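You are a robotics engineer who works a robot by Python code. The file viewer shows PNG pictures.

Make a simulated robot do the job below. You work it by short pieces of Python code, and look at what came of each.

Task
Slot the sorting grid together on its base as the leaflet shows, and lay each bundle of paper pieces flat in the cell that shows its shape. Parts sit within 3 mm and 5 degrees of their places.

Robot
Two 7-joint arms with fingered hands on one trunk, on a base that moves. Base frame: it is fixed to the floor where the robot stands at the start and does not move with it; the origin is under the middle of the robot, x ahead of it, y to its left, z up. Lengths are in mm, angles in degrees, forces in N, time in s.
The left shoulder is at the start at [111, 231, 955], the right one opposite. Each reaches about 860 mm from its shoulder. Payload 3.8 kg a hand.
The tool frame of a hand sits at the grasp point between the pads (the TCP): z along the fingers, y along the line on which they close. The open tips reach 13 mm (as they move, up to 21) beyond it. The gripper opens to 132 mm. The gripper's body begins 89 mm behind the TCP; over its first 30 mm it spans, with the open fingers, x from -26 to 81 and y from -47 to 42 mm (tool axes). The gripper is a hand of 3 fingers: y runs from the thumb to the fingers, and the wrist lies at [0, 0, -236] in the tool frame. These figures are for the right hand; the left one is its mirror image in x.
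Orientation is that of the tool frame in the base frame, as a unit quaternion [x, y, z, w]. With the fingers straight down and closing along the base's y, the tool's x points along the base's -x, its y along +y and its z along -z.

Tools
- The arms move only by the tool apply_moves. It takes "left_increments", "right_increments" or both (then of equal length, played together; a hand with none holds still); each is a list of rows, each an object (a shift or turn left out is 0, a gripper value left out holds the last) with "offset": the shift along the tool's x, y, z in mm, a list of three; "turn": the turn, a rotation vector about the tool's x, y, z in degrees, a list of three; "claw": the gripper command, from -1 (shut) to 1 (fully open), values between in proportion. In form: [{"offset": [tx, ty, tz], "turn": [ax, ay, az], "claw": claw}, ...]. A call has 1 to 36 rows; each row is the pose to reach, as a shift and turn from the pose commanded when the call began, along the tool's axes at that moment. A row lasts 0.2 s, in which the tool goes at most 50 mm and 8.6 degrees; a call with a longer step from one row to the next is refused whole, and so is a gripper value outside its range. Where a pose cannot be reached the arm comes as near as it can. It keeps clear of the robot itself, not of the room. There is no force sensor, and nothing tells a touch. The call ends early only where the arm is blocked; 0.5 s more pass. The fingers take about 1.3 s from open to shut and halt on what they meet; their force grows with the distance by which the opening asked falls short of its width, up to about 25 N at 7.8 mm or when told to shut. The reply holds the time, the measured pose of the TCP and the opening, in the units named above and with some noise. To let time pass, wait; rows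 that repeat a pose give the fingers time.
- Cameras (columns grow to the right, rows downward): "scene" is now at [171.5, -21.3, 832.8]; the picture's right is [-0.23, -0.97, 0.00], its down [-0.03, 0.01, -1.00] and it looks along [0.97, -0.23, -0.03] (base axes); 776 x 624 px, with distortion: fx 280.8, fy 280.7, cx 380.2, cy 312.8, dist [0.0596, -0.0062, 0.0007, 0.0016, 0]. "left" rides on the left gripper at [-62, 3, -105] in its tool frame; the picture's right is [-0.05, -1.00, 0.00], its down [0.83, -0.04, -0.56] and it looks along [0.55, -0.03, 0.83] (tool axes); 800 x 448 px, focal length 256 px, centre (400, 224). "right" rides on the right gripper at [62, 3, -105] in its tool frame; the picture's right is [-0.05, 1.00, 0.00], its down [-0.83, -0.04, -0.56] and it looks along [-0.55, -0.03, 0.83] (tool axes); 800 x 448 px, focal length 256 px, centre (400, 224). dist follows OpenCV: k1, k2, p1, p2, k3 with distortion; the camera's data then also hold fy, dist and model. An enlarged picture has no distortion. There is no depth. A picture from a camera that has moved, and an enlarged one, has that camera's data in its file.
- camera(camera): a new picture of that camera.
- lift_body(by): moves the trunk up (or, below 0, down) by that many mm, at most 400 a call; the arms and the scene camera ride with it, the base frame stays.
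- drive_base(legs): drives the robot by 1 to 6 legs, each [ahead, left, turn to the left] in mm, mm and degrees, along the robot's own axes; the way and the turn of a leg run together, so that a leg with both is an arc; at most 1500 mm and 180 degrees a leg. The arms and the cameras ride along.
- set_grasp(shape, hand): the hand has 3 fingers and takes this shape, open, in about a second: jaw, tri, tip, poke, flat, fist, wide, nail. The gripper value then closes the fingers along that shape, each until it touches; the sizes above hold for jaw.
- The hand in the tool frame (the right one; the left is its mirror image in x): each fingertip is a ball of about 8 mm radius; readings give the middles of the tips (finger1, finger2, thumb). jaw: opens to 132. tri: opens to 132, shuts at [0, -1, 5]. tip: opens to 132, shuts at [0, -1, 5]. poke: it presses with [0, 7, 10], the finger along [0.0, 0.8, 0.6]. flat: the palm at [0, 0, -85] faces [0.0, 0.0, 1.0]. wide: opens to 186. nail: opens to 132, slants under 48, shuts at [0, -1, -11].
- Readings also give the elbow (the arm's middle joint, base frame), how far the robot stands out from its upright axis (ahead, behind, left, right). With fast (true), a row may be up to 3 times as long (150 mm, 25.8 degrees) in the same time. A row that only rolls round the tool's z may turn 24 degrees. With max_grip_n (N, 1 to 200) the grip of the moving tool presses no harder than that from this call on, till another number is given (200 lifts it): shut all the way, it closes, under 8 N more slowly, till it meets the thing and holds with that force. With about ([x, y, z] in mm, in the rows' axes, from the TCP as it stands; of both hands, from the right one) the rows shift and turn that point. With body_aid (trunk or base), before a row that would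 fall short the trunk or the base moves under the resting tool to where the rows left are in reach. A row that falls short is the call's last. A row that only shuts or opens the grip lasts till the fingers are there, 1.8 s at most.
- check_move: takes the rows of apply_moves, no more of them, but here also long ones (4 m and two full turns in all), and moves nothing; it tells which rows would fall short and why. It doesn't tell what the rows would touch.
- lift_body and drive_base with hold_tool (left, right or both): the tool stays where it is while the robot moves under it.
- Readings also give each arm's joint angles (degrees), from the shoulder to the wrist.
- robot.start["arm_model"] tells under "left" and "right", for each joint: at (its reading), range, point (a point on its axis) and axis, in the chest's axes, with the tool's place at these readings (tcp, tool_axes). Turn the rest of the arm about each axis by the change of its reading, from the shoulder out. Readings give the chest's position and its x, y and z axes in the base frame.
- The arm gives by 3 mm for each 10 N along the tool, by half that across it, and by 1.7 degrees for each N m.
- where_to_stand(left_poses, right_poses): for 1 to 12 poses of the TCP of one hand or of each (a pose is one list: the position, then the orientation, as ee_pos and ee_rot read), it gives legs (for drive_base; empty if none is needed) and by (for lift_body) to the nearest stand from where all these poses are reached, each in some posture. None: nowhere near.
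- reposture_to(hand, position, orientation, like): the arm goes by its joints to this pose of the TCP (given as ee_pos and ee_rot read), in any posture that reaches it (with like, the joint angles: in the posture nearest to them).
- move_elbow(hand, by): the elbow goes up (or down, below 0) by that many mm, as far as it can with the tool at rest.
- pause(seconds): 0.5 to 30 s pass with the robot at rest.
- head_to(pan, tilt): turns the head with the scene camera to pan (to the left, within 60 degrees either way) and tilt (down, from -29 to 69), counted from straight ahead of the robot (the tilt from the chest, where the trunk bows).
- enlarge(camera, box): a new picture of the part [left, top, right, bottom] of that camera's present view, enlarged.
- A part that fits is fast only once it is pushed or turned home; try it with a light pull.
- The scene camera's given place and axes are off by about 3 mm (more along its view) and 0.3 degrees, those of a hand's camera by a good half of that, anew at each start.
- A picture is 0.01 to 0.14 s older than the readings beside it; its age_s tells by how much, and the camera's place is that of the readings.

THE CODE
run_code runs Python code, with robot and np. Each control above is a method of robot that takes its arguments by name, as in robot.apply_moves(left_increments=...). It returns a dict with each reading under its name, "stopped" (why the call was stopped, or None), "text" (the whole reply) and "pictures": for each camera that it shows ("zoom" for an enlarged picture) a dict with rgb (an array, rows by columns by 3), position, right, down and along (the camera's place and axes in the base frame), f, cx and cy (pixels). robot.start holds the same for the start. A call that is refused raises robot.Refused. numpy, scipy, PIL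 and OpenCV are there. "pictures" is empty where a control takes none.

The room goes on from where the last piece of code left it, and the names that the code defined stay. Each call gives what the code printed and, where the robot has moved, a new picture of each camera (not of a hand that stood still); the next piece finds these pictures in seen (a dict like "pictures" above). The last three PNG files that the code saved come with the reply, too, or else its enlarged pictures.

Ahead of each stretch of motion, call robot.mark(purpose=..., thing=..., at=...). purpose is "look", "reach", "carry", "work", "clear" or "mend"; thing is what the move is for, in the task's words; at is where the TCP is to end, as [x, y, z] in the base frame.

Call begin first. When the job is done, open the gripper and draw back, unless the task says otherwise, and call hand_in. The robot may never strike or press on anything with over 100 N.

Request:
begin()

```text
The code runs in /workdir/runs/start0.
t: 0.0
left_ee_pos: [514.8, 258.3, 1025.0]
left_ee_rot: [0.0, 1.0, -0.001, 0.0]
left_grip_width: 132.0
left_shape: jaw
left_fingertips: [[-11.7, 74.1, 5.4], [11.7, 74.7, 5.0], [-0.1, -75.9, 4.5]]
left_joint angles: [161.7, 75.9, -88.6, 82.0, -61.4, 115.2, -45.1]
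left_elbow: [308.1, 425.4, 1123.2]
right_ee_pos: [281.3, -115.1, 1083.8]
right_ee_rot: [0.001, 1.0, 0.001, -0.001]
right_grip_width: 132.0
right_shape: jaw
right_fingertips: [[12.6, 74.4, 5.2], [-11.6, 72.9, 4.8], [-0.3, -74.7, 4.1]]
right_joint angles: [169.1, 65.2, -61.7, 106.5, 147.3, -115.2, 8.8]
right_elbow: [306.7, -373.9, 1172.1]
trunk travel left (down, up): [-233.0, 248.0]
robot x, y, heading: [-2.1, -2.2, 0.0]
stands out: [600.0, 300.0, 495.0, 445.0]
chest position: [68.0, 1.0, 940.0]
chest axes: [[0.8064, 0.0, -0.5913], [0.0, 1.0, 0.0], [0.5913, 0.0, 0.8064]]
head pan, tilt: [-13.6, 1.9]
at 0 s; pictures: scene, right, left
```

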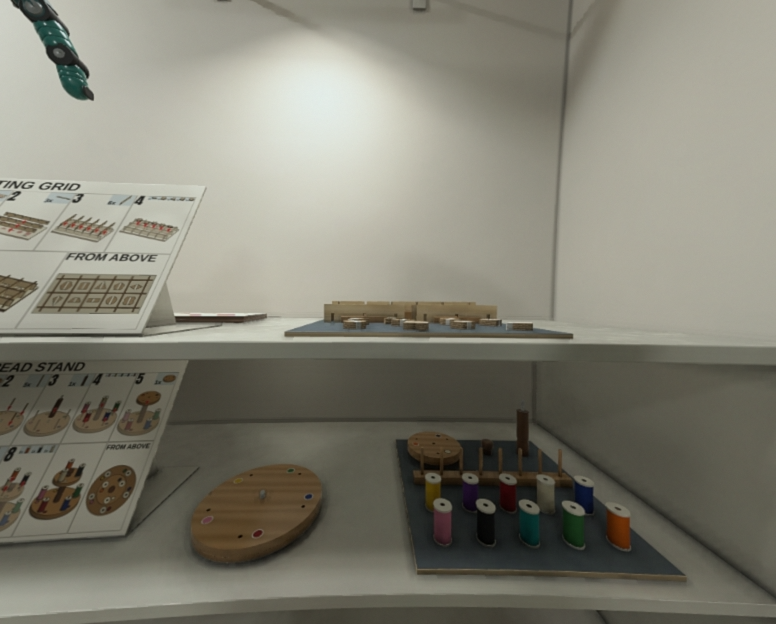

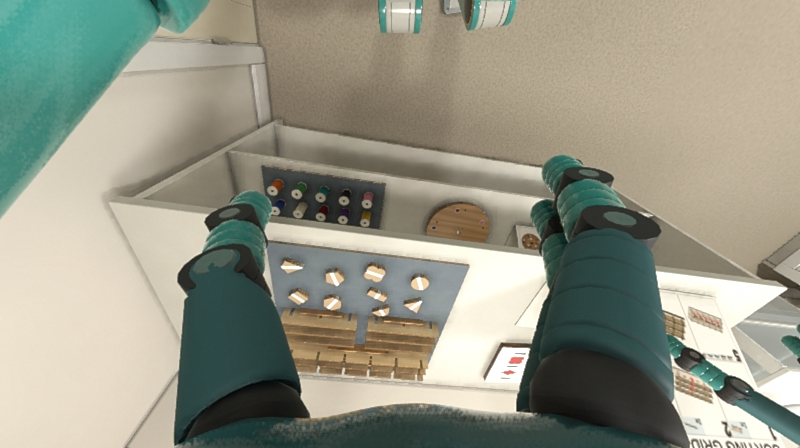

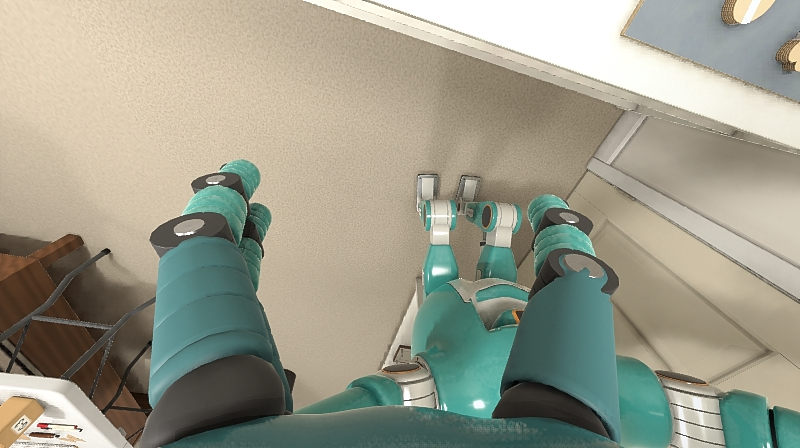

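```python
print(robot.start.keys())
print(robot.start['text'])
import json
print(robot.start['arm_model'])
for k,v in robot.start['pictures'].items():
    print(k,{a:b for a,b in v.items() if a!='rgb'})
r=robot.enlarge(camera='scene',box=[0,170,220,345])
r=robot.enlarge(camera='right',box=[250,220,550,400])
```

```text
dict_keys(['stopped', 'text', 't', 'left_ee_pos', 'left_ee_rot', 'left_grip_width', 'left_shape', 'left_fingertips', 'left_joint angles', 'left_elbow', 'right_ee_pos', 'right_ee_rot', 'right_grip_width', 'right_shape', 'right_fingertips', 'right_joint angles', 'right_elbow', 'trunk travel left (down, up)', 'robot x, y, heading', 'stands out', 'chest position', 'chest axes', 'head pan, tilt', 'pictures', 'arm_model'])
t: 0.0
left_ee_pos: [514.8, 258.3, 1025.0]
left_ee_rot: [0.0, 1.0, -0.001, 0.0]
left_grip_width: 132.0
left_shape: jaw
left_fingertips: [[-11.7, 74.1, 5.4], [11.7, 74.7, 5.0], [-0.1, -75.9, 4.5]]
left_joint angles: [161.7, 75.9, -88.6, 82.0, -61.4, 115.2, -45.1]
left_elbow: [308.1, 425.4, 1123.2]
right_ee_pos: [281.3, -115.1, 1083.8]
right_ee_rot: [0.001, 1.0, 0.001, -0.001]
right_grip_width: 132.0
right_shape: jaw
right_fingertips: [[12.6, 74.4, 5.2], [-11.6, 72.9, 4.8], [-0.3, -74.7, 4.1]]
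right_joint angles: [169.1, 65.2, -61.7, 106.5, 147.3, -115.2, 8.8]
right_elbow: [306.7, -373.9, 1172.1]
trunk travel left (down, up): [-233.0, 248.0]
robot x, y, heading: [-2.1, -2.2, 0.0]
stands out: [600.0, 300.0, 495.0, 445.0]
chest position: [68.0, 1.0, 940.0]
chest axes: [[0.8064, 0.0, -0.5913], [0.0, 1.0, 0.0], [0.5913, 0.0, 0.8064]]
head pan, tilt: [-13.6, 1.9]
{'left': {'at': [161.7, 75.9, -88.64, 82.03, -61.41, 115.16, -45.14], 'range': [[-66.0, 170.0], [-23.0, 147.0], [-147.0, 147.0], [2.0, 144.0], [-164.0, 164.0], [-115.0, 115.0], [-172.0, 172.0]], 'point': [[20.0, 173.9, 0.0], [26.4, 231.2, 38.0], [42.2, 296.0, 108.0], [86.2, 425.6, 289.9], [115.3, 387.5, 377.3], [169.1, 258.4, 523.6], [201.7, 258.4, 479.2]], 'axis': [[0.0, -0.9553, -0.2955], [-0.9494, -0.0928, 0.2999], [-0.163, -0.6707, -0.7236], [0.9555, 0.0753, -0.2851], [-0.2659, 0.6378, -0.7228], [0.5691, 0.7091, 0.4163], [-0.5912, 0.001, 0.8066]], 'slides': [False, False, False, False, False, False, False], 'tcp': [308.9, 258.2, 333.0], 'tool_axes': [[-0.8066, -0.0004, -0.5912], [0.0003, 1.0, -0.001], [0.5912, -0.001, -0.8066]]}, 'right': {'at': [169.05, 65.19, -61.67, 106.54, 147.3, -115.16, 8.83], 'range': [[-66.0, 170.0], [-23.0, 147.0], [-147.0, 147.0], [2.0, 144.0], [-164.0, 164.0], [-115.0, 115.0], [-172.0, 172.0]], 'point': [[20.0, -173.9, 0.0], [23.9, -231.0, 38.6], [36.2, -280.9, 120.6], [54.7, -374.2, 327.3], [20.8, -297.2, 380.8], [-52.8, -116.3, 433.9], [-20.3, -116.2, 389.6]], 'axis': [[0.0, -0.9553, 0.2955], [0.9818, -0.0561, -0.1814], [0.1271, -0.5159, 0.8472], [-0.9312, -0.3563, -0.0773], [-0.3637, 0.8937, 0.2626], [0.7968, 0.1525, 0.5847], [0.5913, 0.0019, -0.8064]], 'slides': [False, False, False, False, False, False, False], 'tcp': [87.0, -115.9, 243.3], 'tool_axes': [[-0.8064, 0.0009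, -0.5913], [-0.0003, 1.0, 0.0021], [0.5913, 0.0019, -0.8064]]}}
scene {'position': array([171.5, -21.3, 832.8]), 'right': array([-0.2349, -0.972 ,  0.    ]), 'down': array([-0.0319,  0.0077, -0.9995]), 'along': array([ 0.9715, -0.2348, -0.0328]), 'f': 280.8, 'cx': 380.2, 'cy': 312.8, 'fy': 280.7, 'dist': array([ 0.0596, -0.0062,  0.0007,  0.0016,  0.    ]), 'model': 'radial', 'age_s': 0.109}
right {'position': array([ 219.2, -113.1, 1190.7]), 'right': array([0.0532, 0.9986, 0.0035]), 'down': array([ 0.8302, -0.0461,  0.5555]), 'along': array([ 0.5548, -0.0267, -0.8316]), 'f': 256.3, 'cx': 400.0, 'cy': 224.0, 'age_s': 0.1}
left {'position': array([ 574.9,  261.4, 1129.8]), 'right': array([ 5.250e-02, -9.986e-01,  8.000e-04]), 'down': array([-0.8306, -0.0433,  0.5553]), 'along': array([-0.5545, -0.0298, -0.8317]), 'f': 256.3, 'cx': 400.0, 'cy': 224.0, 'age_s': 0.104}
at 0 s; pictures: 002_zoom.png, 003_zoom.png
```

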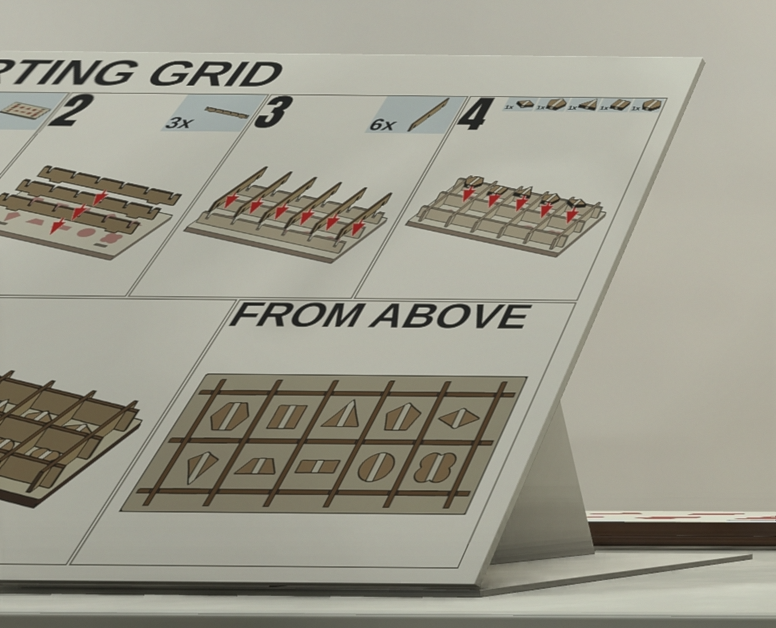

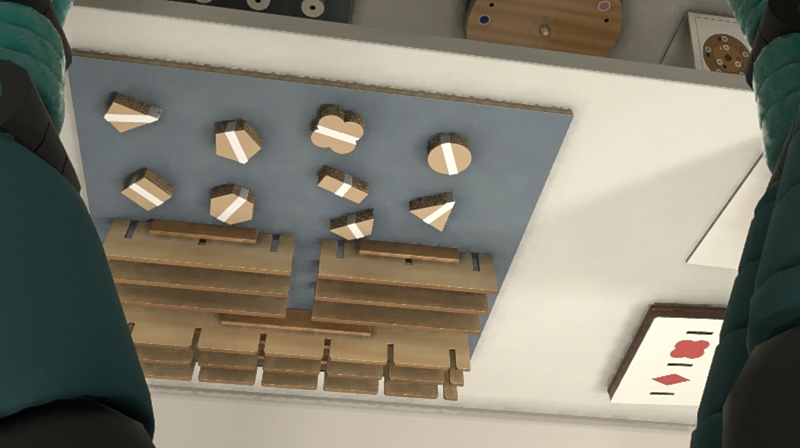

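```python
import numpy as np, cv2
from PIL import Image
from scipy.spatial.transform import Rotation as Rot
np.set_printoptions(precision=2,suppress=True,linewidth=160)
P0=robot.start['pictures']
def ray(p,u,v):
    x=(u-p['cx'])/p['f']; y=(v-p['cy'])/p.get('fy',p['f'])
    if p.get('dist') is not None and np.any(p.get('dist')):
        K=np.array([[p['f'],0,p['cx']],[0,p.get('fy',p['f']),p['cy']],[0,0,1.]])
        x,y=cv2.undistortPoints(np.array([[[u,v]]],float),K,np.array(p['dist'],float))[0,0]
    d=np.array(p['along'])+x*np.array(p['right'])+y*np.array(p['down'])
    return np.array(p['position'],float),d/np.linalg.norm(d)
def onz(p,u,v,z):
    o,d=ray(p,u,v); return o+d*(z-o[2])/d[2]
def tri(*obs):
    A=np.zeros((3,3));b=np.zeros(3);R=[]
    for p,u,v in obs:
        o,d=ray(p,u,v);M=np.eye(3)-np.outer(d,d);A+=M;b+=M@o;R.append((o,M))
    X=np.linalg.solve(A,b);return X,[round(float(np.linalg.norm(M@(X-o))),2) for o,M in R]
def proj(p,X):
    X=np.atleast_2d(np.array(X,float))-p['position']
    z=X@p['along'];x=X@p['right']/z;y=X@p['down']/z
    if p.get('dist') is not None and np.any(p.get('dist')):
        k1,k2,p1,p2,k3=p['dist'];r2=x*x+y*y;c=1+k1*r2+k2*r2*r2+k3*r2**3
        x,y=x*c+2*p1*x*y+p2*(r2+2*x*x),y*c+p1*(r2+2*y*y)+2*p2*x*y
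    return np.stack([p['cx']+p['f']*x,p['cy']+p.get('fy',p['f'])*y],-1)
print(tri((P0['scene'],286,332),(P0['right'],469,265)))
print(tri((P0['scene'],571,334),(P0['right'],269,241)))
robot.mark(purpose='look',thing='leaflet',at=[514.8,258.3,1025])
r=robot.head_to(pan=32,tilt=0)
print(r['text'])
```

```text
(array([596.98,  14.27, 791.66]), [1.04, 1.04])
(array([ 512.33, -386.51,  788.64]), [1.22, 1.22])
t: 1.5
left_ee_pos: [514.8, 258.3, 1025.0]
left_ee_rot: [0.0, 1.0, -0.001, 0.0]
left_grip_width: 132.0
left_shape: jaw
left_fingertips: [[-11.7, 74.1, 5.4], [11.7, 74.7, 5.0], [-0.1, -75.9, 4.5]]
left_joint angles: [161.7, 75.9, -88.6, 82.0, -61.4, 115.2, -45.1]
left_elbow: [308.1, 425.4, 1123.2]
right_ee_pos: [281.3, -115.1, 1083.8]
right_ee_rot: [0.001, 1.0, 0.001, -0.001]
right_grip_width: 132.0
right_shape: jaw
right_fingertips: [[12.6, 74.4, 5.2], [-11.6, 72.9, 4.8], [-0.3, -74.7, 4.1]]
right_joint angles: [169.1, 65.2, -61.7, 106.5, 147.3, -115.2, 8.8]
right_elbow: [306.7, -373.9, 1172.1]
trunk travel left (down, up): [-233.0, 248.0]
robot x, y, heading: [-2.1, -2.2, 0.0]
stands out: [600.0, 300.0, 495.0, 445.0]
chest position: [68.0, 1.0, 940.0]
chest axes: [[0.8064, 0.0, -0.5913], [0.0, 1.0, 0.0], [0.5913, 0.0, 0.8064]]
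head pan, tilt: [31.9, 22.9]
cut short: leg 1
at 2 s; pictures: scene
```

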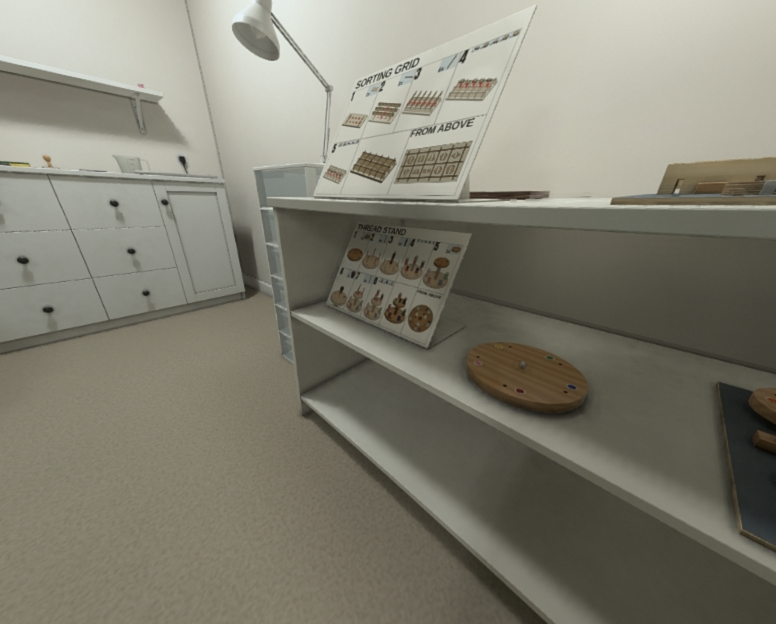

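```python
S1=seen['scene']
print({a:b for a,b in S1.items() if a!='rgb'})
r=robot.enlarge(camera='scene',box=[310,10,540,205])
r=robot.enlarge(camera='scene',box=[315,90,425,200])
r=robot.enlarge(camera='scene',box=[385,105,495,200])
```

```text
{'position': array([161.9,  48.9, 798.8]), 'right': array([ 0.53, -0.85,  0.  ]), 'down': array([-0.33, -0.21, -0.92]), 'along': array([ 0.78,  0.49, -0.39]), 'f': 280.8, 'cx': 380.2, 'cy': 312.8, 'fy': 280.7, 'dist': array([ 0.06, -0.01,  0.  ,  0.  ,  0.  ]), 'model': 'radial', 'age_s': 0.111}
at 2 s; pictures: 006_zoom.png, 007_zoom.png, 008_zoom.png
```

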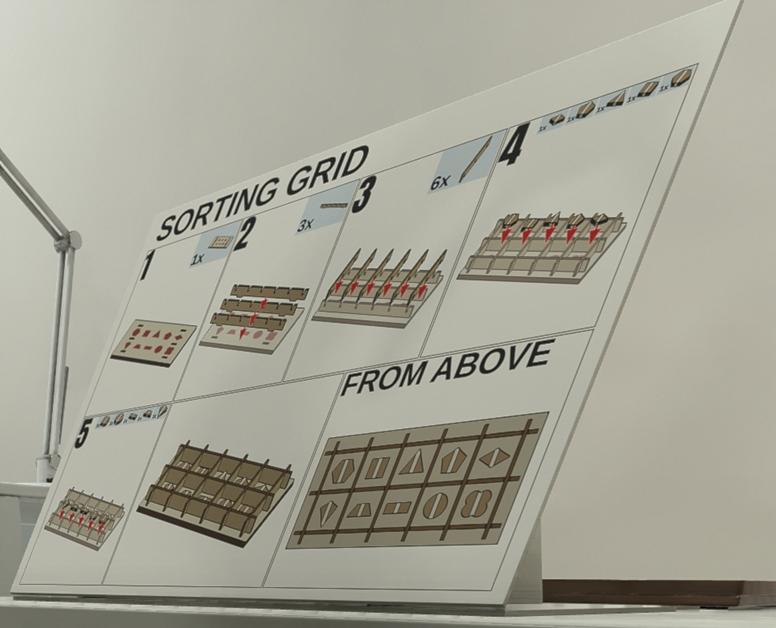

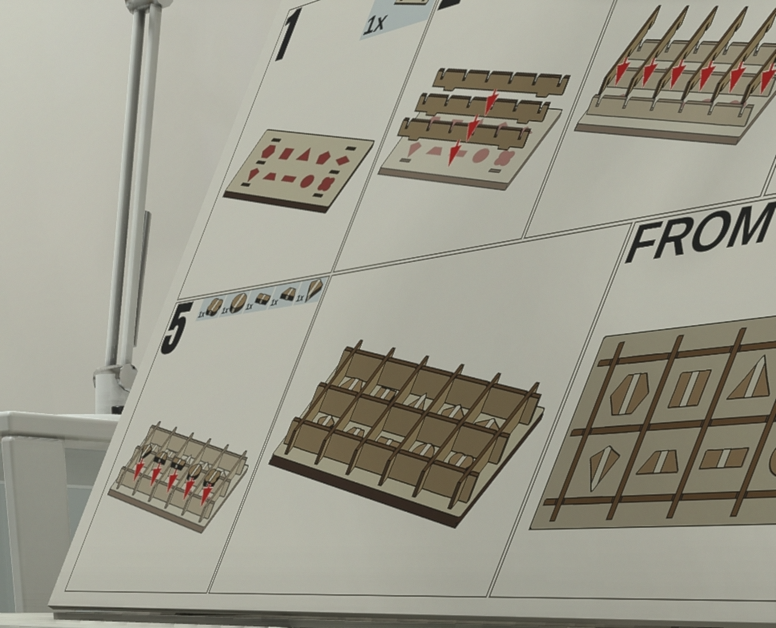

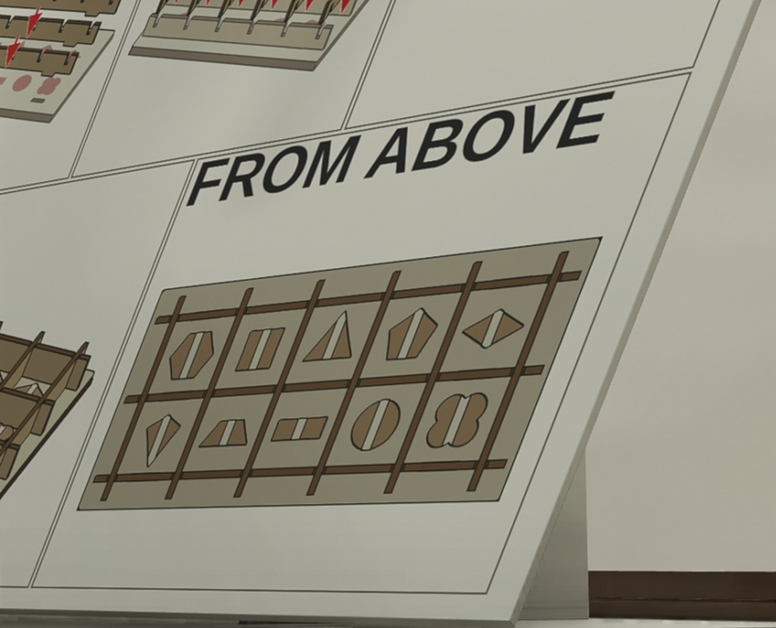

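```python
def brief(r,keys=('t','stopped','left_ee_pos','left_ee_rot','left_grip_width','right_ee_pos','right_ee_rot','right_grip_width','right_joint angles','left_joint angles','right_elbow','left_elbow','robot x, y, heading','chest position','trunk travel left (down, up)','stands out','head pan, tilt')):
    for k in keys:
        if k in r: print(k,':',r[k])
robot.mark(purpose='look',thing='sorting grid parts',at=[281,-115,1330])
r=robot.lift_body(by=240)
print(r['text'])
r=robot.head_to(pan=-8,tilt=25)
print(r['text'])
```

```text
t: 5.0
left_ee_pos: [514.6, 258.0, 1262.3]
left_ee_rot: [0.0, 1.0, 0.001, -0.002]
left_grip_width: 132.0
left_shape: jaw
left_fingertips: [[-11.7, 74.1, 5.4], [11.7, 74.7, 5.0], [-0.1, -75.9, 4.5]]
left_joint angles: [123.4, 58.4, -79.2, 58.8, -69.9, 115.2, -58.7]
left_elbow: [277.0, 372.7, 1363.1]
right_ee_pos: [283.9, -115.6, 1322.3]
right_ee_rot: [0.0, 1.0, 0.002, -0.001]
right_grip_width: 132.0
right_shape: jaw
right_fingertips: [[12.6, 74.4, 5.2], [-11.6, 72.9, 4.8], [-0.3, -74.7, 4.1]]
right_joint angles: [134.3, 60.9, -62.0, 98.3, 137.3, -114.9, -6.4]
right_elbow: [234.5, -372.8, 1411.3]
trunk travel left (down, up): [-473.0, 8.0]
robot x, y, heading: [-2.0, -2.2, 0.0]
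stands out: [603.0, 280.0, 440.0, 443.0]
chest position: [-10.3, 0.5, 1178.2]
chest axes: [[0.9875, 0.0, -0.1575], [0.0, 1.0, -0.0001], [0.1575, 0.0001, 0.9875]]
head pan, tilt: [31.9, 22.9]
t: 6.5
left_ee_pos: [512.6, 258.1, 1265.1]
left_ee_rot: [0.0, 1.0, 0.001, 0.0]
left_grip_width: 132.0
left_shape: jaw
left_fingertips: [[-11.7, 74.1, 5.4], [11.7, 74.7, 5.0], [-0.1, -75.9, 4.5]]
left_joint angles: [123.6, 58.7, -79.1, 59.1, -69.8, 115.2, -58.6]
left_elbow: [269.6, 372.7, 1365.8]
right_ee_pos: [280.8, -115.8, 1323.5]
right_ee_rot: [0.0, 1.0, 0.002, 0.002]
right_grip_width: 132.0
right_shape: jaw
right_fingertips: [[12.6, 74.4, 5.2], [-11.6, 72.9, 4.8], [-0.3, -74.7, 4.1]]
right_joint angles: [134.5, 61.0, -61.9, 98.3, 137.4, -115.0, -6.2]
right_elbow: [231.6, -370.8, 1414.5]
trunk travel left (down, up): [-473.0, 8.0]
robot x, y, heading: [-2.1, -2.2, 0.0]
stands out: [601.0, 280.0, 440.0, 443.0]
chest position: [-10.9, -0.0, 1177.9]
chest axes: [[0.9876, 0.0, -0.1567], [0.0, 1.0, 0.0], [0.1567, 0.0, 0.9876]]
head pan, tilt: [-8.0, 25.1]
at 6 s; pictures: scene, right, left
```

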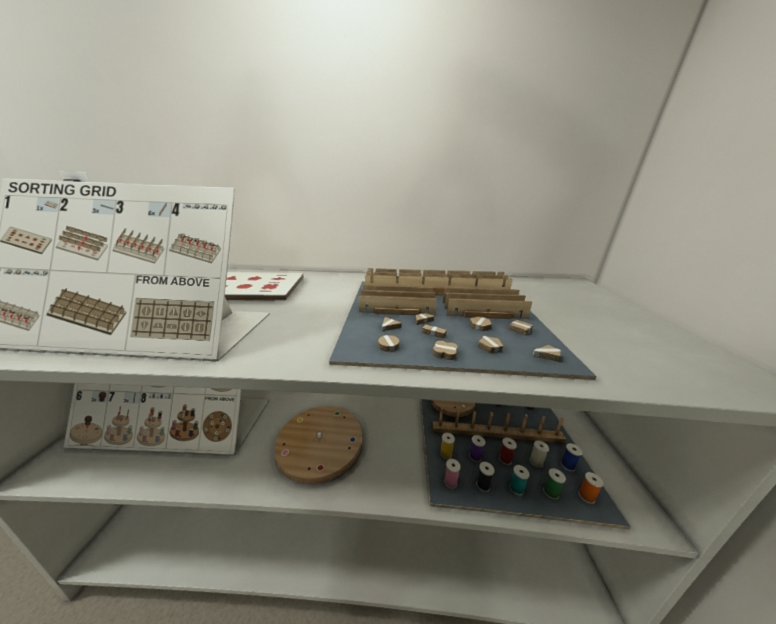

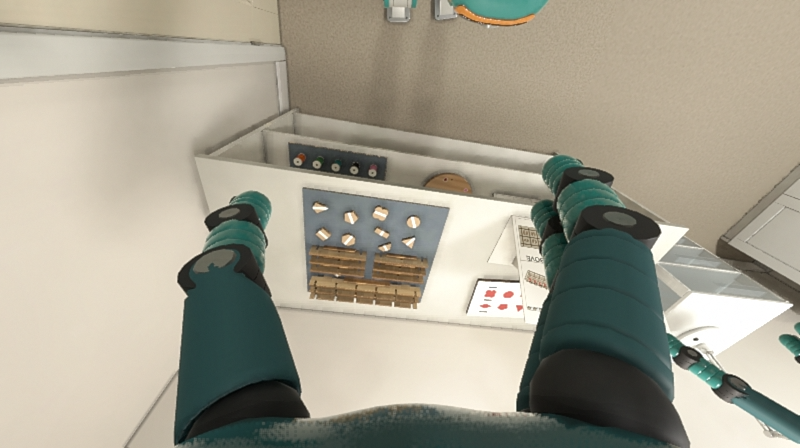

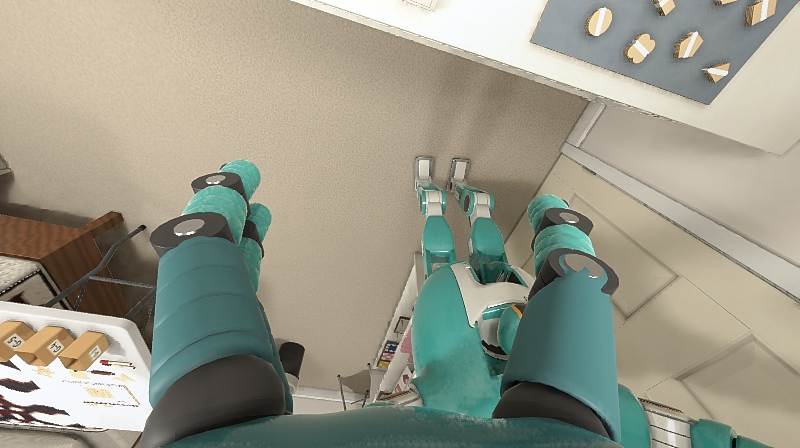

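```python
P1=dict(seen)
for k,v in P1.items(): print(k,{a:b for a,b in v.items() if a!='rgb'})
def zoom(cam,box):
    r=robot.enlarge(camera=cam,box=[int(b) for b in box]); return r['pictures']['zoom']
Za=zoom('scene',[340,255,570,385])
Zb=zoom('right',[295,180,455,315])
Zc=zoom('right',[440,200,600,340])
for v in (Za,Zb,Zc): print({a:b for a,b in v.items() if a!='rgb'},v['rgb'].shape)
```

```text
scene {'position': array([ 199.3,  -12.8, 1066.5]), 'right': array([-0.14, -0.99,  0.  ]), 'down': array([-0.42,  0.06, -0.91]), 'along': array([ 0.9 , -0.13, -0.42]), 'f': 280.8, 'cx': 380.2, 'cy': 312.8, 'fy': 280.7, 'dist': array([ 0.06, -0.01,  0.  ,  0.  ,  0.  ]), 'model': 'radial', 'age_s': 0.094}
right {'position': array([ 220. , -112.5, 1430.4]), 'right': array([0.05, 1.  , 0.  ]), 'down': array([ 0.83, -0.05,  0.56]), 'along': array([ 0.56, -0.03, -0.83]), 'f': 256.3, 'cx': 400.0, 'cy': 224.0, 'age_s': 0.119}
left {'position': array([ 575.5,  262.3, 1369. ]), 'right': array([ 0.05, -1.  , -0.  ]), 'down': array([-0.83, -0.04,  0.55]), 'along': array([-0.55, -0.03, -0.83]), 'f': 256.3, 'cx': 400.0, 'cy': 224.0, 'age_s': 0.089}
{'position': array([ 199.3,  -12.8, 1066.5]), 'right': array([-0.14, -0.99,  0.  ]), 'down': array([-0.42,  0.06, -0.91]), 'along': array([ 0.9 , -0.13, -0.42]), 'f': 969.2, 'cx': 138.6, 'cy': 289.6, 'age_s': 0.094} (628, 776, 3)
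{'position': array([ 220. , -112.5, 1430.4]), 'right': array([0.05, 1.  , 0.  ]), 'down': array([ 0.83, -0.05,  0.56]), 'along': array([ 0.56, -0.03, -0.83]), 'f': 850.5, 'cx': 483.0, 'cy': 146.0, 'age_s': 0.119} (448, 800, 3)
{'position': array([ 220. , -112.5, 1430.4]), 'right': array([0.05, 1.  , 0.  ]), 'down': array([ 0.83, -0.05,  0.56]), 'along': array([ 0.56, -0.03, -0.83]), 'f': 820.1, 'cx': 16.0, 'cy': 76.8, 'age_s': 0.119} (448, 800, 3)
at 6 s; pictures: 012_zoom.png, 013_zoom.png, 014_zoom.png
```

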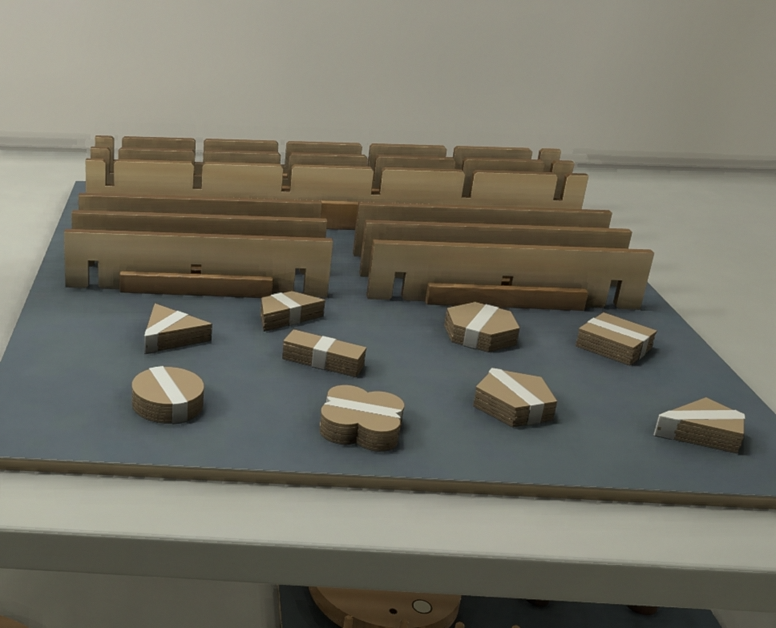

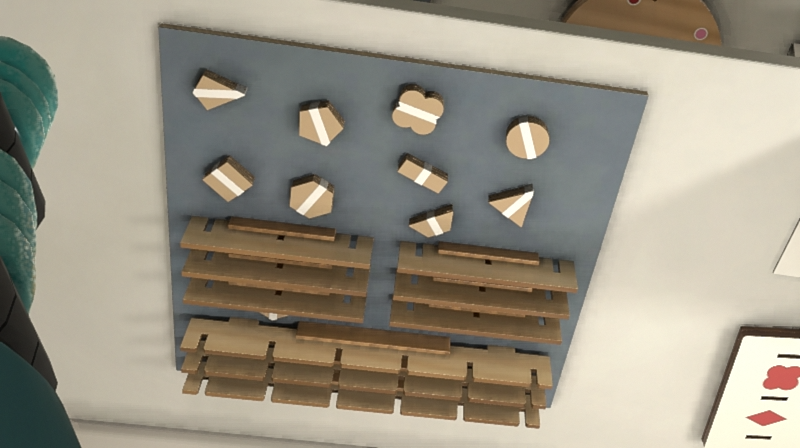

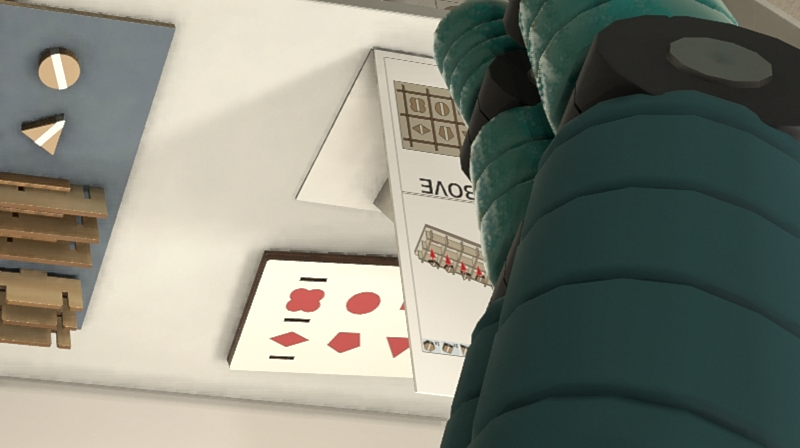

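```python
print('mat FL',tri((P1['scene'],331,362),(Zb,647,94)))
print('mat FR',tri((P1['scene'],595,376),(Zb,160,27)))
print('circle top',tri((Za,168,381),(Zb,527,139)))
print('clover top',tri((Za,364,406),(Zb,418,113)))
print('cross L front top-left',tri((Za,65,233),(Zb,577,290)))
print('cross L front top-right',tri((Za,332,240),(Zb,395,271)))
print('cross R front top-left',tri((Za,372,241),(Zb,371,268)))
print('cross R front top-right',tri((Za,653,251),(Zb,181,247)))
print('long front top-left',tri((Za,86,160),(Zb,551,386)))
print('long front top-right',tri((Za,587,175),(Zb,181,347)))
print('long back top-left',tri((Za,96,137),(Zb,540,427)))
print('base FR top',tri((P1['scene'],285,294),(Zc,266,260)))
print('base BR top',tri((P1['scene'],301,272),(Zc,229,370)))
print('leaflet TR',tri((P1['scene'],234,187),(Zc,415,393)))
print('leaflet BR',tri((P1['scene'],217,358),(Zc,374,49)))
print('leaflet foot',tri((P1['scene'],269,313),(Zc,297,199)))
Zd=zoom('scene',[200,240,330,345])
Ze=zoom('scene',[0,170,130,275])
Zf=zoom('scene',[110,170,240,275])
```

```text
mat FL (array([605.69,  13.71, 787.49]), [0.91, 0.91])
mat FR (array([ 519.37, -396.7 ,  784.38]), [0.05, 0.05])
circle top (array([635.95, -91.94, 805.24]), [2.08, 2.08])
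clover top (array([ 605.79, -187.49,  800.65]), [0.27, 0.27])
cross L front top-left (array([797.65, -49.27, 828.14]), [1.57, 1.57])
cross L front top-right (array([ 765.32, -222.12,  826.24]), [1.6, 1.6])
cross R front top-left (array([ 758.25, -245.29,  827.52]), [0.19, 0.19])
cross R front top-right (array([ 723.38, -419.72,  825.22]), [1.0, 1.0])
long front top-left (array([922.47, -75.5 , 838.24]), [2.28, 2.28])
long front top-right (array([ 846.88, -447.33,  834.1 ]), [0.43, 0.43])
long back top-left (array([988.32, -88.92, 837.48]), [1.29, 1.29])
base FR top (array([894.11, 128.66, 806.07]), [4.3, 4.3])
base BR top (array([1083.14,  108.06,  805.91]), [6.38, 6.38])
leaflet TR (array([ 777.26,  161.72, 1052.62]), [2.28, 2.28])
leaflet BR (array([634.02, 198.12, 795.81]), [3.1, 3.1])
leaflet foot (array([823.67, 156.6 , 787.67]), [3.28, 3.28])
at 6 s; pictures: 015_zoom.png, 016_zoom.png, 017_zoom.png
```

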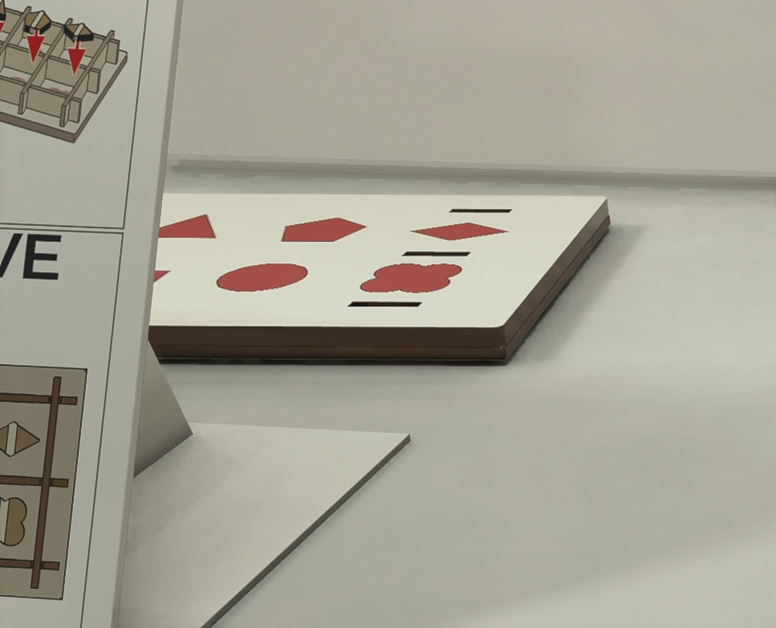

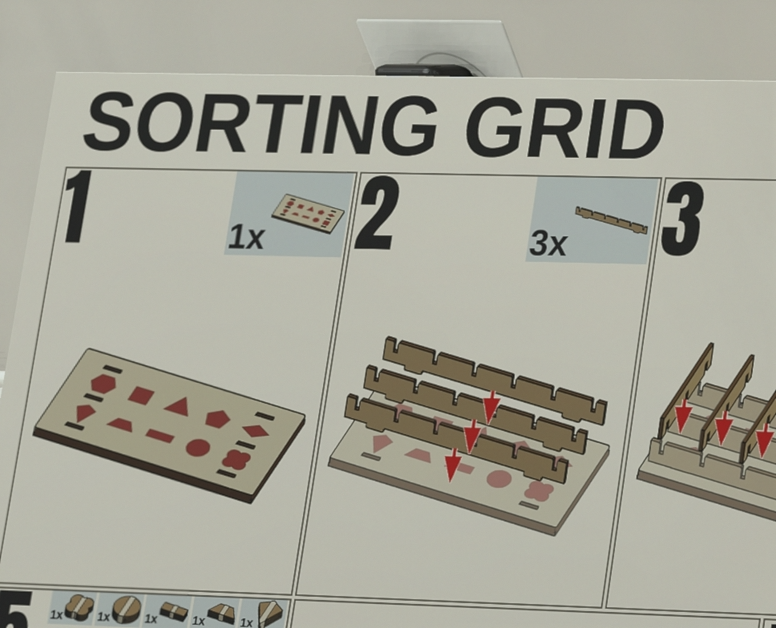

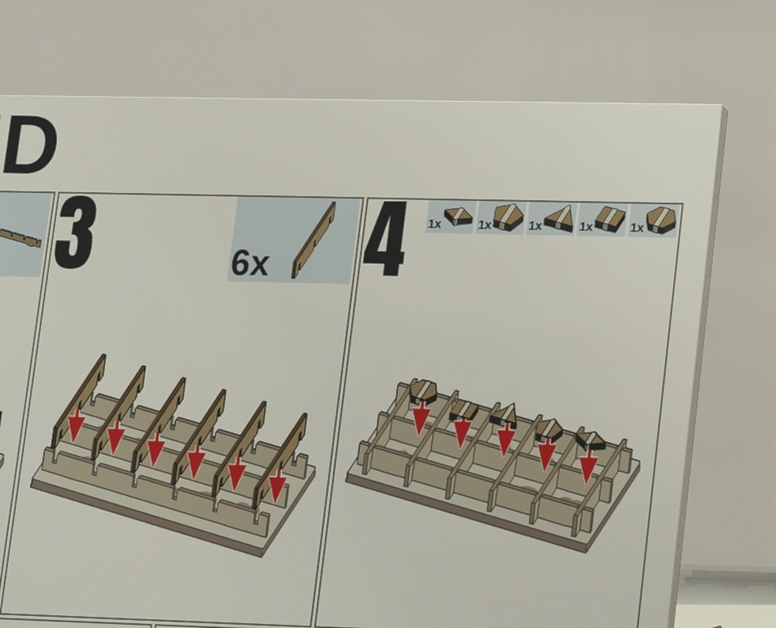

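```python
Zg=zoom('left',[340,140,620,448])
Zh=zoom('left',[130,140,400,448])
Zi=zoom('right',[560,180,800,448])
```

```text
at 6 s; pictures: 018_zoom.png, 019_zoom.png, 020_zoom.png
```

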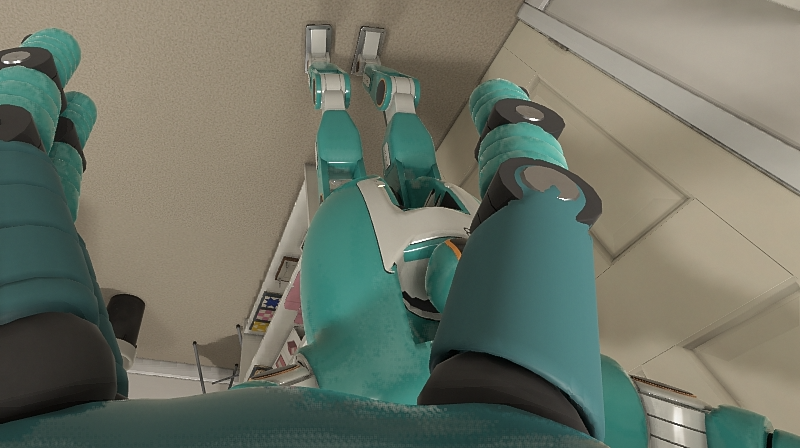

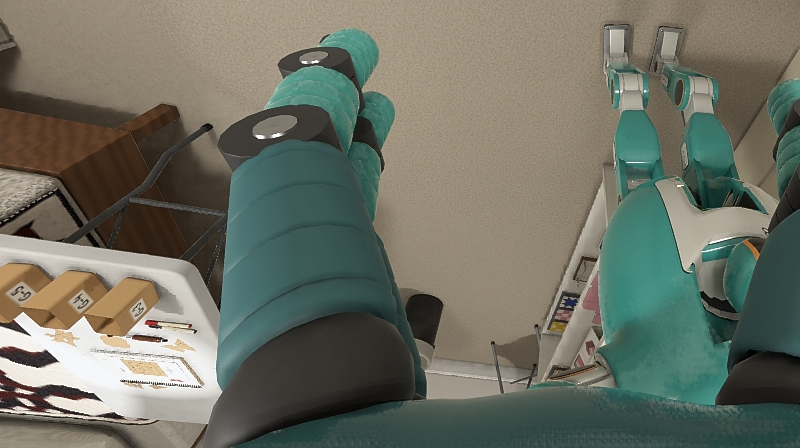

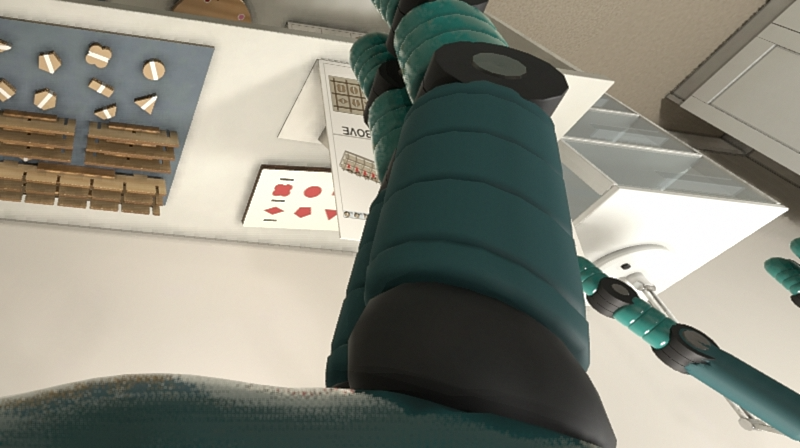

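```python
def ony(p,u,v,y):
    o,d=ray(p,u,v); return o+d*(y-o[1])/d[1]
for nm,(u,v) in dict(Ltoe=(319,26),Rtoe=(372,28),Lheel=(319,70),Rheel=(362,75)).items(): print(nm,onz(Zg,u,v,15))
print('Lknee',ony(Zg,334,92,75),'Rknee',ony(Zg,403,95,-75))
print('Lthigh',ony(Zg,340,150,75),'Rthigh',ony(Zg,412,150,-75))
print('torso bottom front',ony(Zg,420,207,0),ony(Zg,430,235,0))
print('P0 knees',ony(P0['left'],440,215,75),ony(P0['left'],505,218,-75))
th=np.radians(-11.9)
U=np.array([np.cos(th),np.sin(th),0]);V=np.array([-np.sin(th),np.cos(th),0]);Z=np.array([0,0,1.])
def W(u,v,z): return u*U+v*V+z*Z
def S(p): p=np.array(p);return np.array([p@U,p@V,p[2]])
print('shelf edge',S(onz(P1['scene'],300,379,781)),S(onz(P1['scene'],100,371,781)),S(onz(P1['scene'],700,401,781)))
print('shelf corner R',S(onz(P1['right'],196,155,781)),'L',S(onz(P1['right'],688,228,781)))
print('back edge',S(onz(P1['scene'],597,283,781)),S(onz(P1['scene'],330,270,781)))
print('leaflet top',S(onz(P1['scene'],234,187,1052)),S(tri((P1['scene'],2,179),(S1,363,79))[0]))
print('leaflet TL', S(tri((P0['scene'],206,186),(S1,536,5))[0]))
def Rdown(yaw):
    # tool z down, tool x pointing to heading yaw (deg)
    a=np.radians(yaw);x=np.array([np.cos(a),np.sin(a),0]);z=np.array([0,0,-1.]);return np.stack([x,np.cross(z,x),z],1)
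def q(R): return list(Rot.from_matrix(R).as_quat())
def pose(p,R): return [float(a) for a in p]+[float(a) for a in q(R)]
tests=[pose(W(985,-73,830),Rdown(-11.9-90)),pose(W(1005,510,850),Rdown(-6.3-90)),pose(W(630,-230,800),Rdown(180)),pose(W(970,660,830),Rdown(180))]
for t in tests:
    print(robot.where_to_stand(right_poses=[t])['text'])
print(robot.where_to_stand(right_poses=tests)['text'])
print(robot.where_to_stand(left_poses=tests)['text'])
```

```text
Ltoe [110.97 108.35  15.  ]
Rtoe [113.78 -90.05  15.  ]
Lheel [-68.37  89.5   15.  ]
Rheel [-81.23 -85.56  15.  ]
Lknee [ 10.23  75.   335.11] Rknee [108.27 -75.   513.18]
Lthigh [-50.65  75.   554.48] Rthigh [ 37.28 -75.   656.78]
torso bottom front [104.29   0.   909.09] [100.11   0.   966.27]
P0 knees [ 51.38  75.   268.22] [180.38 -75.   481.13]
shelf edge [550.64 180.35 781.  ] [556.03 506.07 781.  ] [ 550.51 -389.51  781.  ]
shelf corner R [ 537.44 -548.33  781.  ] L [550.1  889.73 781.  ]
back edge [1060.7  -559.11  781.  ] [1153.06  272.29  781.  ]
leaflet top [ 774.31  347.06 1052.  ] [ 737.16  718.91 1050.57]
leaflet TL [ 721.23  318.56 1045.73]
legs: [[225.0, -150.0, 0.0], [0.0, 0.0, 60.0]]
by: -100.0
legs: [[375.0, 525.0, 0.0], [0.0, 0.0, 30.0]]
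by: -200.0
legs: []
by: -100.0
legs: [[375.0, 525.0, 0.0], [0.0, 0.0, 30.0]]
by: -200.0
legs: None
by: None
legs: None
by: None
at 6 s; pictures: scene
```

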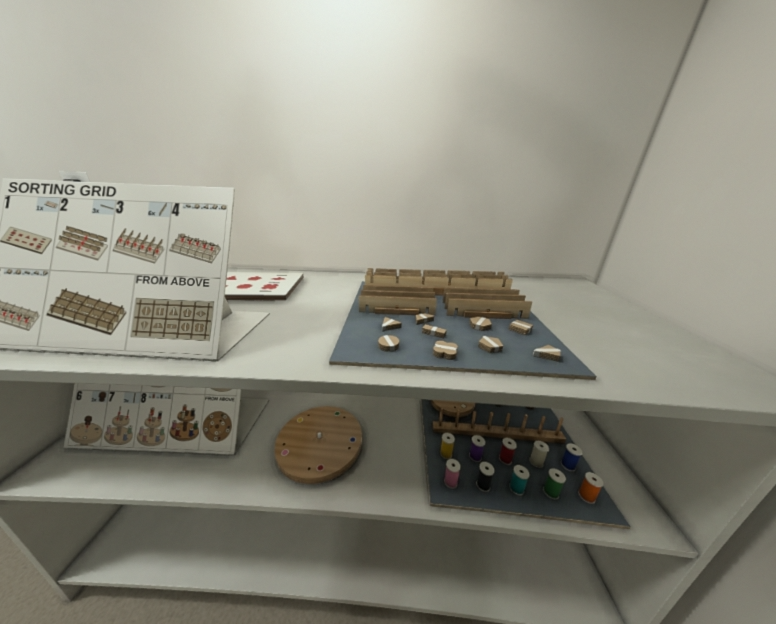

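```python
from scipy.optimize import least_squares
def sym(p,a,b):
    f=lambda x: np.r_[(proj(p,[x[0],x[1]-2,x[2]])[0]-a),(proj(p,[x[0],-x[1]-2,x[2]])[0]-b)]
    s=least_squares(f,[0,80,400]);return s.x,s.fun
print('knee',sym(Zg,(334,92),(403,95)));print('thigh',sym(Zg,(340,150),(412,150)));print('knee0',sym(P0['left'],(440,215),(505,218)))
AM=robot.start['arm_model']
class Arm:
    def __init__(s,side):
        m=AM[side];s.q0=np.radians(m['at']);s.lim=np.radians(m['range']);s.p=np.array(m['point']);s.a=np.array(m['axis']);s.a/=np.linalg.norm(s.a,axis=1)[:,None]
        s.tcp=np.array(m['tcp']);s.R0=np.array(m['tool_axes']).T
        s.K=[np.array([[0,-a[2],a[1]],[a[2],0,-a[0]],[-a[1],a[0],0]]) for a in s.a];s.K2=[k@k for k in s.K]
    def fk(s,q):
        R=np.eye(3);t=np.zeros(3);P=[];A=[]
        for i in range(7):
            P.append(R@s.p[i]+t);A.append(R@s.a[i])
            d=q[i]-s.q0[i];Ri=np.eye(3)+np.sin(d)*s.K[i]+(1-np.cos(d))*s.K2[i]
            t=t+R@(s.p[i]-Ri@s.p[i]);R=R@Ri
        return R@s.tcp+t,R@s.R0,np.array(P),np.array(A)
    def ik(s,p,R,q,n=60,up=None,gain=0.0):
        q=q.copy()
        for it in range(n):
            x,Rx,P,A=s.fk(q)
            e=np.r_[(p-x)/300,Rot.from_matrix(R@Rx.T).as_rotvec()]
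            J=np.r_[np.cross(A,x-P).T/300,A.T]
            free=np.ones(7)
            for _ in range(2):
                Jf=J*free
                Ji=Jf.T@np.linalg.inv(Jf@Jf.T+1e-4*np.eye(6))
                dq=Ji@e
                if up is not None and it<n-12:
                    g=np.r_[(np.cross(A[:3],P[3]-P[:3])@up)/300,np.zeros(4)]*free
                    dq=dq+gain*(np.eye(7)-Ji@Jf)@g
                hit=((q+dq<s.lim[:,0])|(q+dq>s.lim[:,1]))&((q<=s.lim[:,0]+1e-6)|(q>=s.lim[:,1]-1e-6))
                if not hit.any():break
                free=free*(~hit)
            m=np.abs(dq).max()
            if m>0.35:dq*=0.35/m
            q=np.clip(q+dq,s.lim[:,0],s.lim[:,1])
            if up is None and np.abs(e).max()<1e-4:break
        x,Rx,P,A=s.fk(q)
        return q,np.linalg.norm(p-x),np.degrees(np.linalg.norm(Rot.from_matrix(R@Rx.T).as_rotvec())),P
AR=Arm('right');AL=Arm('left')
cp=np.array(r['chest position']);cR=np.array(r['chest axes']).T
x,R,P,A=AR.fk(np.radians(r['right_joint angles']));print(cp+cR@x,r['right_ee_pos'],cp+cR@P[3],r['right_elbow'],cp+cR@P[1],cp+cR@P[5]);print(cR@R)
x,R,P,A=AL.fk(np.radians(r['left_joint angles']));print(cp+cR@x,r['left_ee_pos'],cp+cR@P[3],r['left_elbow'])
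```

```text
knee (array([ 73.28,  97.93, 449.85]), array([ 0.01, -0.11, -0.01,  0.11]))
thigh (array([  3.14,  92.24, 618.17]), array([ 0.07, -1.53, -0.07,  1.53]))
knee0 (array([139.23, 108.29, 413.08]), array([-0.  ,  0.05,  0.  , -0.05]))
[ 281.31 -115.92 1323.89] [280.8, -115.8, 1323.5] [ 232.6  -372.99 1413.57] [231.6, -370.8, 1414.5] [  28.42 -232.7  1205.19] [ 280.63 -116.86 1560.25]
[[-1.  0.  0.]
 [ 0.  1.  0.]
 [-0.  0. -1.]]
[ 513.48  258.39 1264.67] [512.6, 258.1, 1265.1] [ 272.91  372.93 1365.02] [269.6, 372.7, 1365.8]
at 6 s; pictures: none, as the robot has not moved
```

```python
def Rz(a):
    a=np.radians(a);return np.array([[np.cos(a),-np.sin(a),0],[np.sin(a),np.cos(a),0],[0,0,1]])
def Ry(a):
    a=np.radians(a);return np.array([[np.cos(a),0,np.sin(a)],[0,1,0],[-np.sin(a),0,np.cos(a)]])
def chest(u,v,phi,h=1178):
    f=(1178-h)/238;R0=Rz(phi-11.9)
    return W(u,v,0)+R0@np.array([-9+79*f,2,h]),R0@Ry(9+27.2*f)
def segd(a,b,c,d):
    t=np.linspace(0,1,25)[:,None];X=a+(b-a)*t;e=d-c;s=np.clip((X-c)@e/(e@e),0,1)[:,None]
    return np.linalg.norm(X-c-s*e,axis=1).min()
LA,LB=W(725,318,1050),W(735,725,1050)
def solve(arm,cp,cR,p,R,q0=None):
    seeds=[q0] if q0 is not None else []
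    sg=1 if arm is AR else -1
    seeds+=[np.radians([90,60,-60,50,a,b,c]) for a,b,c in ((90,-80,0),(-90,80,0),(90,-80,120),(90,-80,-120),(-90,80,120),(-90,80,-120))]
    out=[]
    for s in seeds:
        qq,ep,er,P=arm.ik(cR.T@(p-cp),cR.T@R,s,n=45,up=cR.T@Z,gain=0.3)
        if ep<1 and er<0.5:
            Pw=cp+P@cR.T
            out.append((min(segd(Pw[3],Pw[5],LA,LB),segd(Pw[1],Pw[3],LA,LB)),np.degrees(qq).round(),Pw[3][2]))
            break
    return out
keyp={'longB':(985,-73,822,90),'longF':(920,-73,822,90),'crossR':(857,-150,812,90),'putB':(995,520,834,96),'putF':(858,530,834,96),'crL':(872,700,834,6),'crR':(905,360,834,6),'cellBL':(945,665,815,6),'cellFL':(876,670,815,6),'bunR':(630,-230,795,0),'bunL':(640,40,795,0)}
import time
for arm,nm,sg in ((AR,'R',1),(AL,'L',-1)):
  for phi in (15,30,45):
    u=550-30-(73*np.cos(np.radians(phi))+98*np.sin(np.radians(phi))+55)
    for sv in (230,290):
        v=sv+sg*(232*np.cos(np.radians(phi))-30*np.sin(np.radians(phi)))
        cp,cR=chest(u,v,sg*phi)
        s=''
        for k,(a,b,c,y) in keyp.items():
            o=solve(arm,cp,cR,W(a,b,c),Rdown(y-11.9))
            s+=f' {k}:'+(f'{o[0][0]:.0f}/e{o[0][1][3]:.0f}' if o else 'X')
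        print(nm,phi,round(u),round(v),s)
```

```text
R 15 369 446  longB:256/e28 longF:296/e62 crossR:307/e62 putB:101/e24 putF:123/e80 crL:X crR:165/e90 cellBL:X cellFL:58/e20 bunR:312/e82 bunL:291/e134
R 15 369 506  longB:X longF:256/e45 crossR:270/e39 putB:157/e46 putF:125/e89 crL:110/e46 crR:165/e94 cellBL:X cellFL:110/e53 bunR:321/e62 bunL:291/e125
R 30 353 416  longB:262/e51 longF:277/e74 crossR:281/e73 putB:162/e50 putF:127/e88 crL:96/e32 crR:173/e99 cellBL:X cellFL:107/e44 bunR:X bunL:280/e139
R 30 353 476  longB:210/e27 longF:247/e60 crossR:253/e55 putB:183/e62 putF:129/e98 crL:126/e59 crR:171/e103 cellBL:134/e42 cellFL:125/e65 bunR:X bunL:268/e130
R 45 344 373  longB:245/e65 longF:251/e84 crossR:250/e80 putB:180/e63 putF:129/e96 crL:123/e48 crR:177/e108 cellBL:106/e30 cellFL:126/e56 bunR:265/e92 bunL:267/e142
R 45 344 433  longB:216/e50 longF:224/e71 crossR:218/e65 putB:189/e74 putF:129/e105 crL:134/e69 crR:172/e112 cellBL:161/e57 cellFL:89/e75 bunR:X bunL:239/e134
L 15 369 14  longB:216/e22 longF:254/e59 crossR:276/e58 putB:107/e31 putF:91/e83 crL:X crR:145/e91 cellBL:X cellFL:64/e32 bunR:317/e77 bunL:284/e130
L 15 369 74  longB:X longF:209/e41 crossR:228/e33 putB:142/e49 putF:93/e92 crL:88/e51 crR:154/e94 cellBL:67/e20 cellFL:81/e58 bunR:294/e56 bunL:285/e121
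L 30 353 44  longB:226/e49 longF:250/e72 crossR:265/e69 putB:147/e53 putF:108/e92 crL:95/e41 crR:133/e102 cellBL:X cellFL:95/e51 bunR:287/e81 bunL:278/e135
L 30 353 104  longB:178/e19 longF:216/e57 crossR:228/e50 putB:158/e65 putF:109/e101 crL:108/e64 crR:142/e105 cellBL:115/e48 cellFL:101/e69 bunR:269/e61 bunL:268/e126
L 45 344 87  longB:226/e63 longF:240/e81 crossR:250/e77 putB:181/e67 putF:121/e99 crL:125/e55 crR:162/e110 cellBL:119/e40 cellFL:124/e62 bunR:259/e84 bunL:254/e138
L 45 344 147  longB:188/e46 longF:212/e68 crossR:220/e61 putB:187/e77 putF:123/e109 crL:127/e72 crR:160/e113 cellBL:147/e60 cellFL:122/e77 bunR:243/e65 bunL:244/e129
at 6 s; pictures: none, as the robot has not moved
```

```python
def arc(cur,tgt):
    th=np.radians(tgt[2]-cur[2]);d=np.array([tgt[0]-cur[0],tgt[1]-cur[1],0])
    v=Rz(-cur[2]-np.degrees(th)/2)@d/np.sinc(th/2/np.pi)
    return [float(v[0]),float(v[1]),float(np.degrees(th))]
print('mid board',[S(ray(P1['scene'],300,508)[0]+ray(P1['scene'],300,508)[1]*t) for t in (600,680,720)])
o,d=ray(P0['scene'],420,8);print('bracket',S(o+d*(1075-o@U)/(d@U)))
print('base edges',S(onz(Zd,150,325,803)),S(onz(Zd,503,326,803)),S(onz(Zd,607,197,803)),S(onz(Zd,160,194,803)))
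t=W(305,139,0)
leg=arc([-2.1,-2.2,0],[t[0],t[1],-58.9]);print(leg)
robot.mark(purpose='reach',thing='long strip',at=[float(a) for a in W(870,-60,1265)])
r=robot.drive_base(legs=[leg]);brief(r)
print(S(np.r_[r['robot x, y, heading'][:2],0]),S(r['left_ee_pos']))
r=robot.head_to(pan=48,tilt=30);brief(r,['head pan, tilt','stopped'])
```

```text
mid board [array([488.39, 183.45, 565.02]), array([527.16, 204.09, 498.15]), array([546.54, 214.42, 464.72])]
bracket [1075.   -128.45 1706.48]
base edges [844.71 467.56 803.  ] [853.84 316.09 803.  ] [1040.21  330.61  803.  ] [1029.37  569.33  803.  ]
[260.97739212289997, 237.78005676747605, -58.9]
t : 13.7
stopped : stopped in leg 1: the robot was blocked (the scanner: something stands in the base's way); the commanded pose is now the measured one
left_ee_pos : [807.3, -177.9, 1265.9]
left_ee_rot : [0.452, 0.892, 0.001, 0.001]
left_grip_width : 132.0
right_ee_pos : [368.2, -211.4, 1325.2]
right_ee_rot : [0.452, 0.892, 0.001, 0.002]
right_grip_width : 132.0
right_joint angles : [134.6, 61.0, -61.9, 98.3, 137.4, -115.0, -6.2]
left_joint angles : [123.7, 58.7, -79.1, 59.1, -69.8, 115.2, -58.6]
right_elbow : [132.0, -323.4, 1414.9]
left_elbow : [757.2, 83.6, 1365.7]
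robot x, y, heading : [296.3, 84.5, -54.2]
chest position : [288.6, 91.9, 1178.3]
trunk travel left (down, up) : [-474.0, 7.0]
stands out : [600.0, 280.0, 440.0, 443.0]
head pan, tilt : [-8.0, 25.1]
[272.51 143.78   0.  ] [ 826.63   -7.61 1265.9 ]
head pan, tilt : [45.7, 30.1]
stopped : None
at 15 s; pictures: scene, right, left
```

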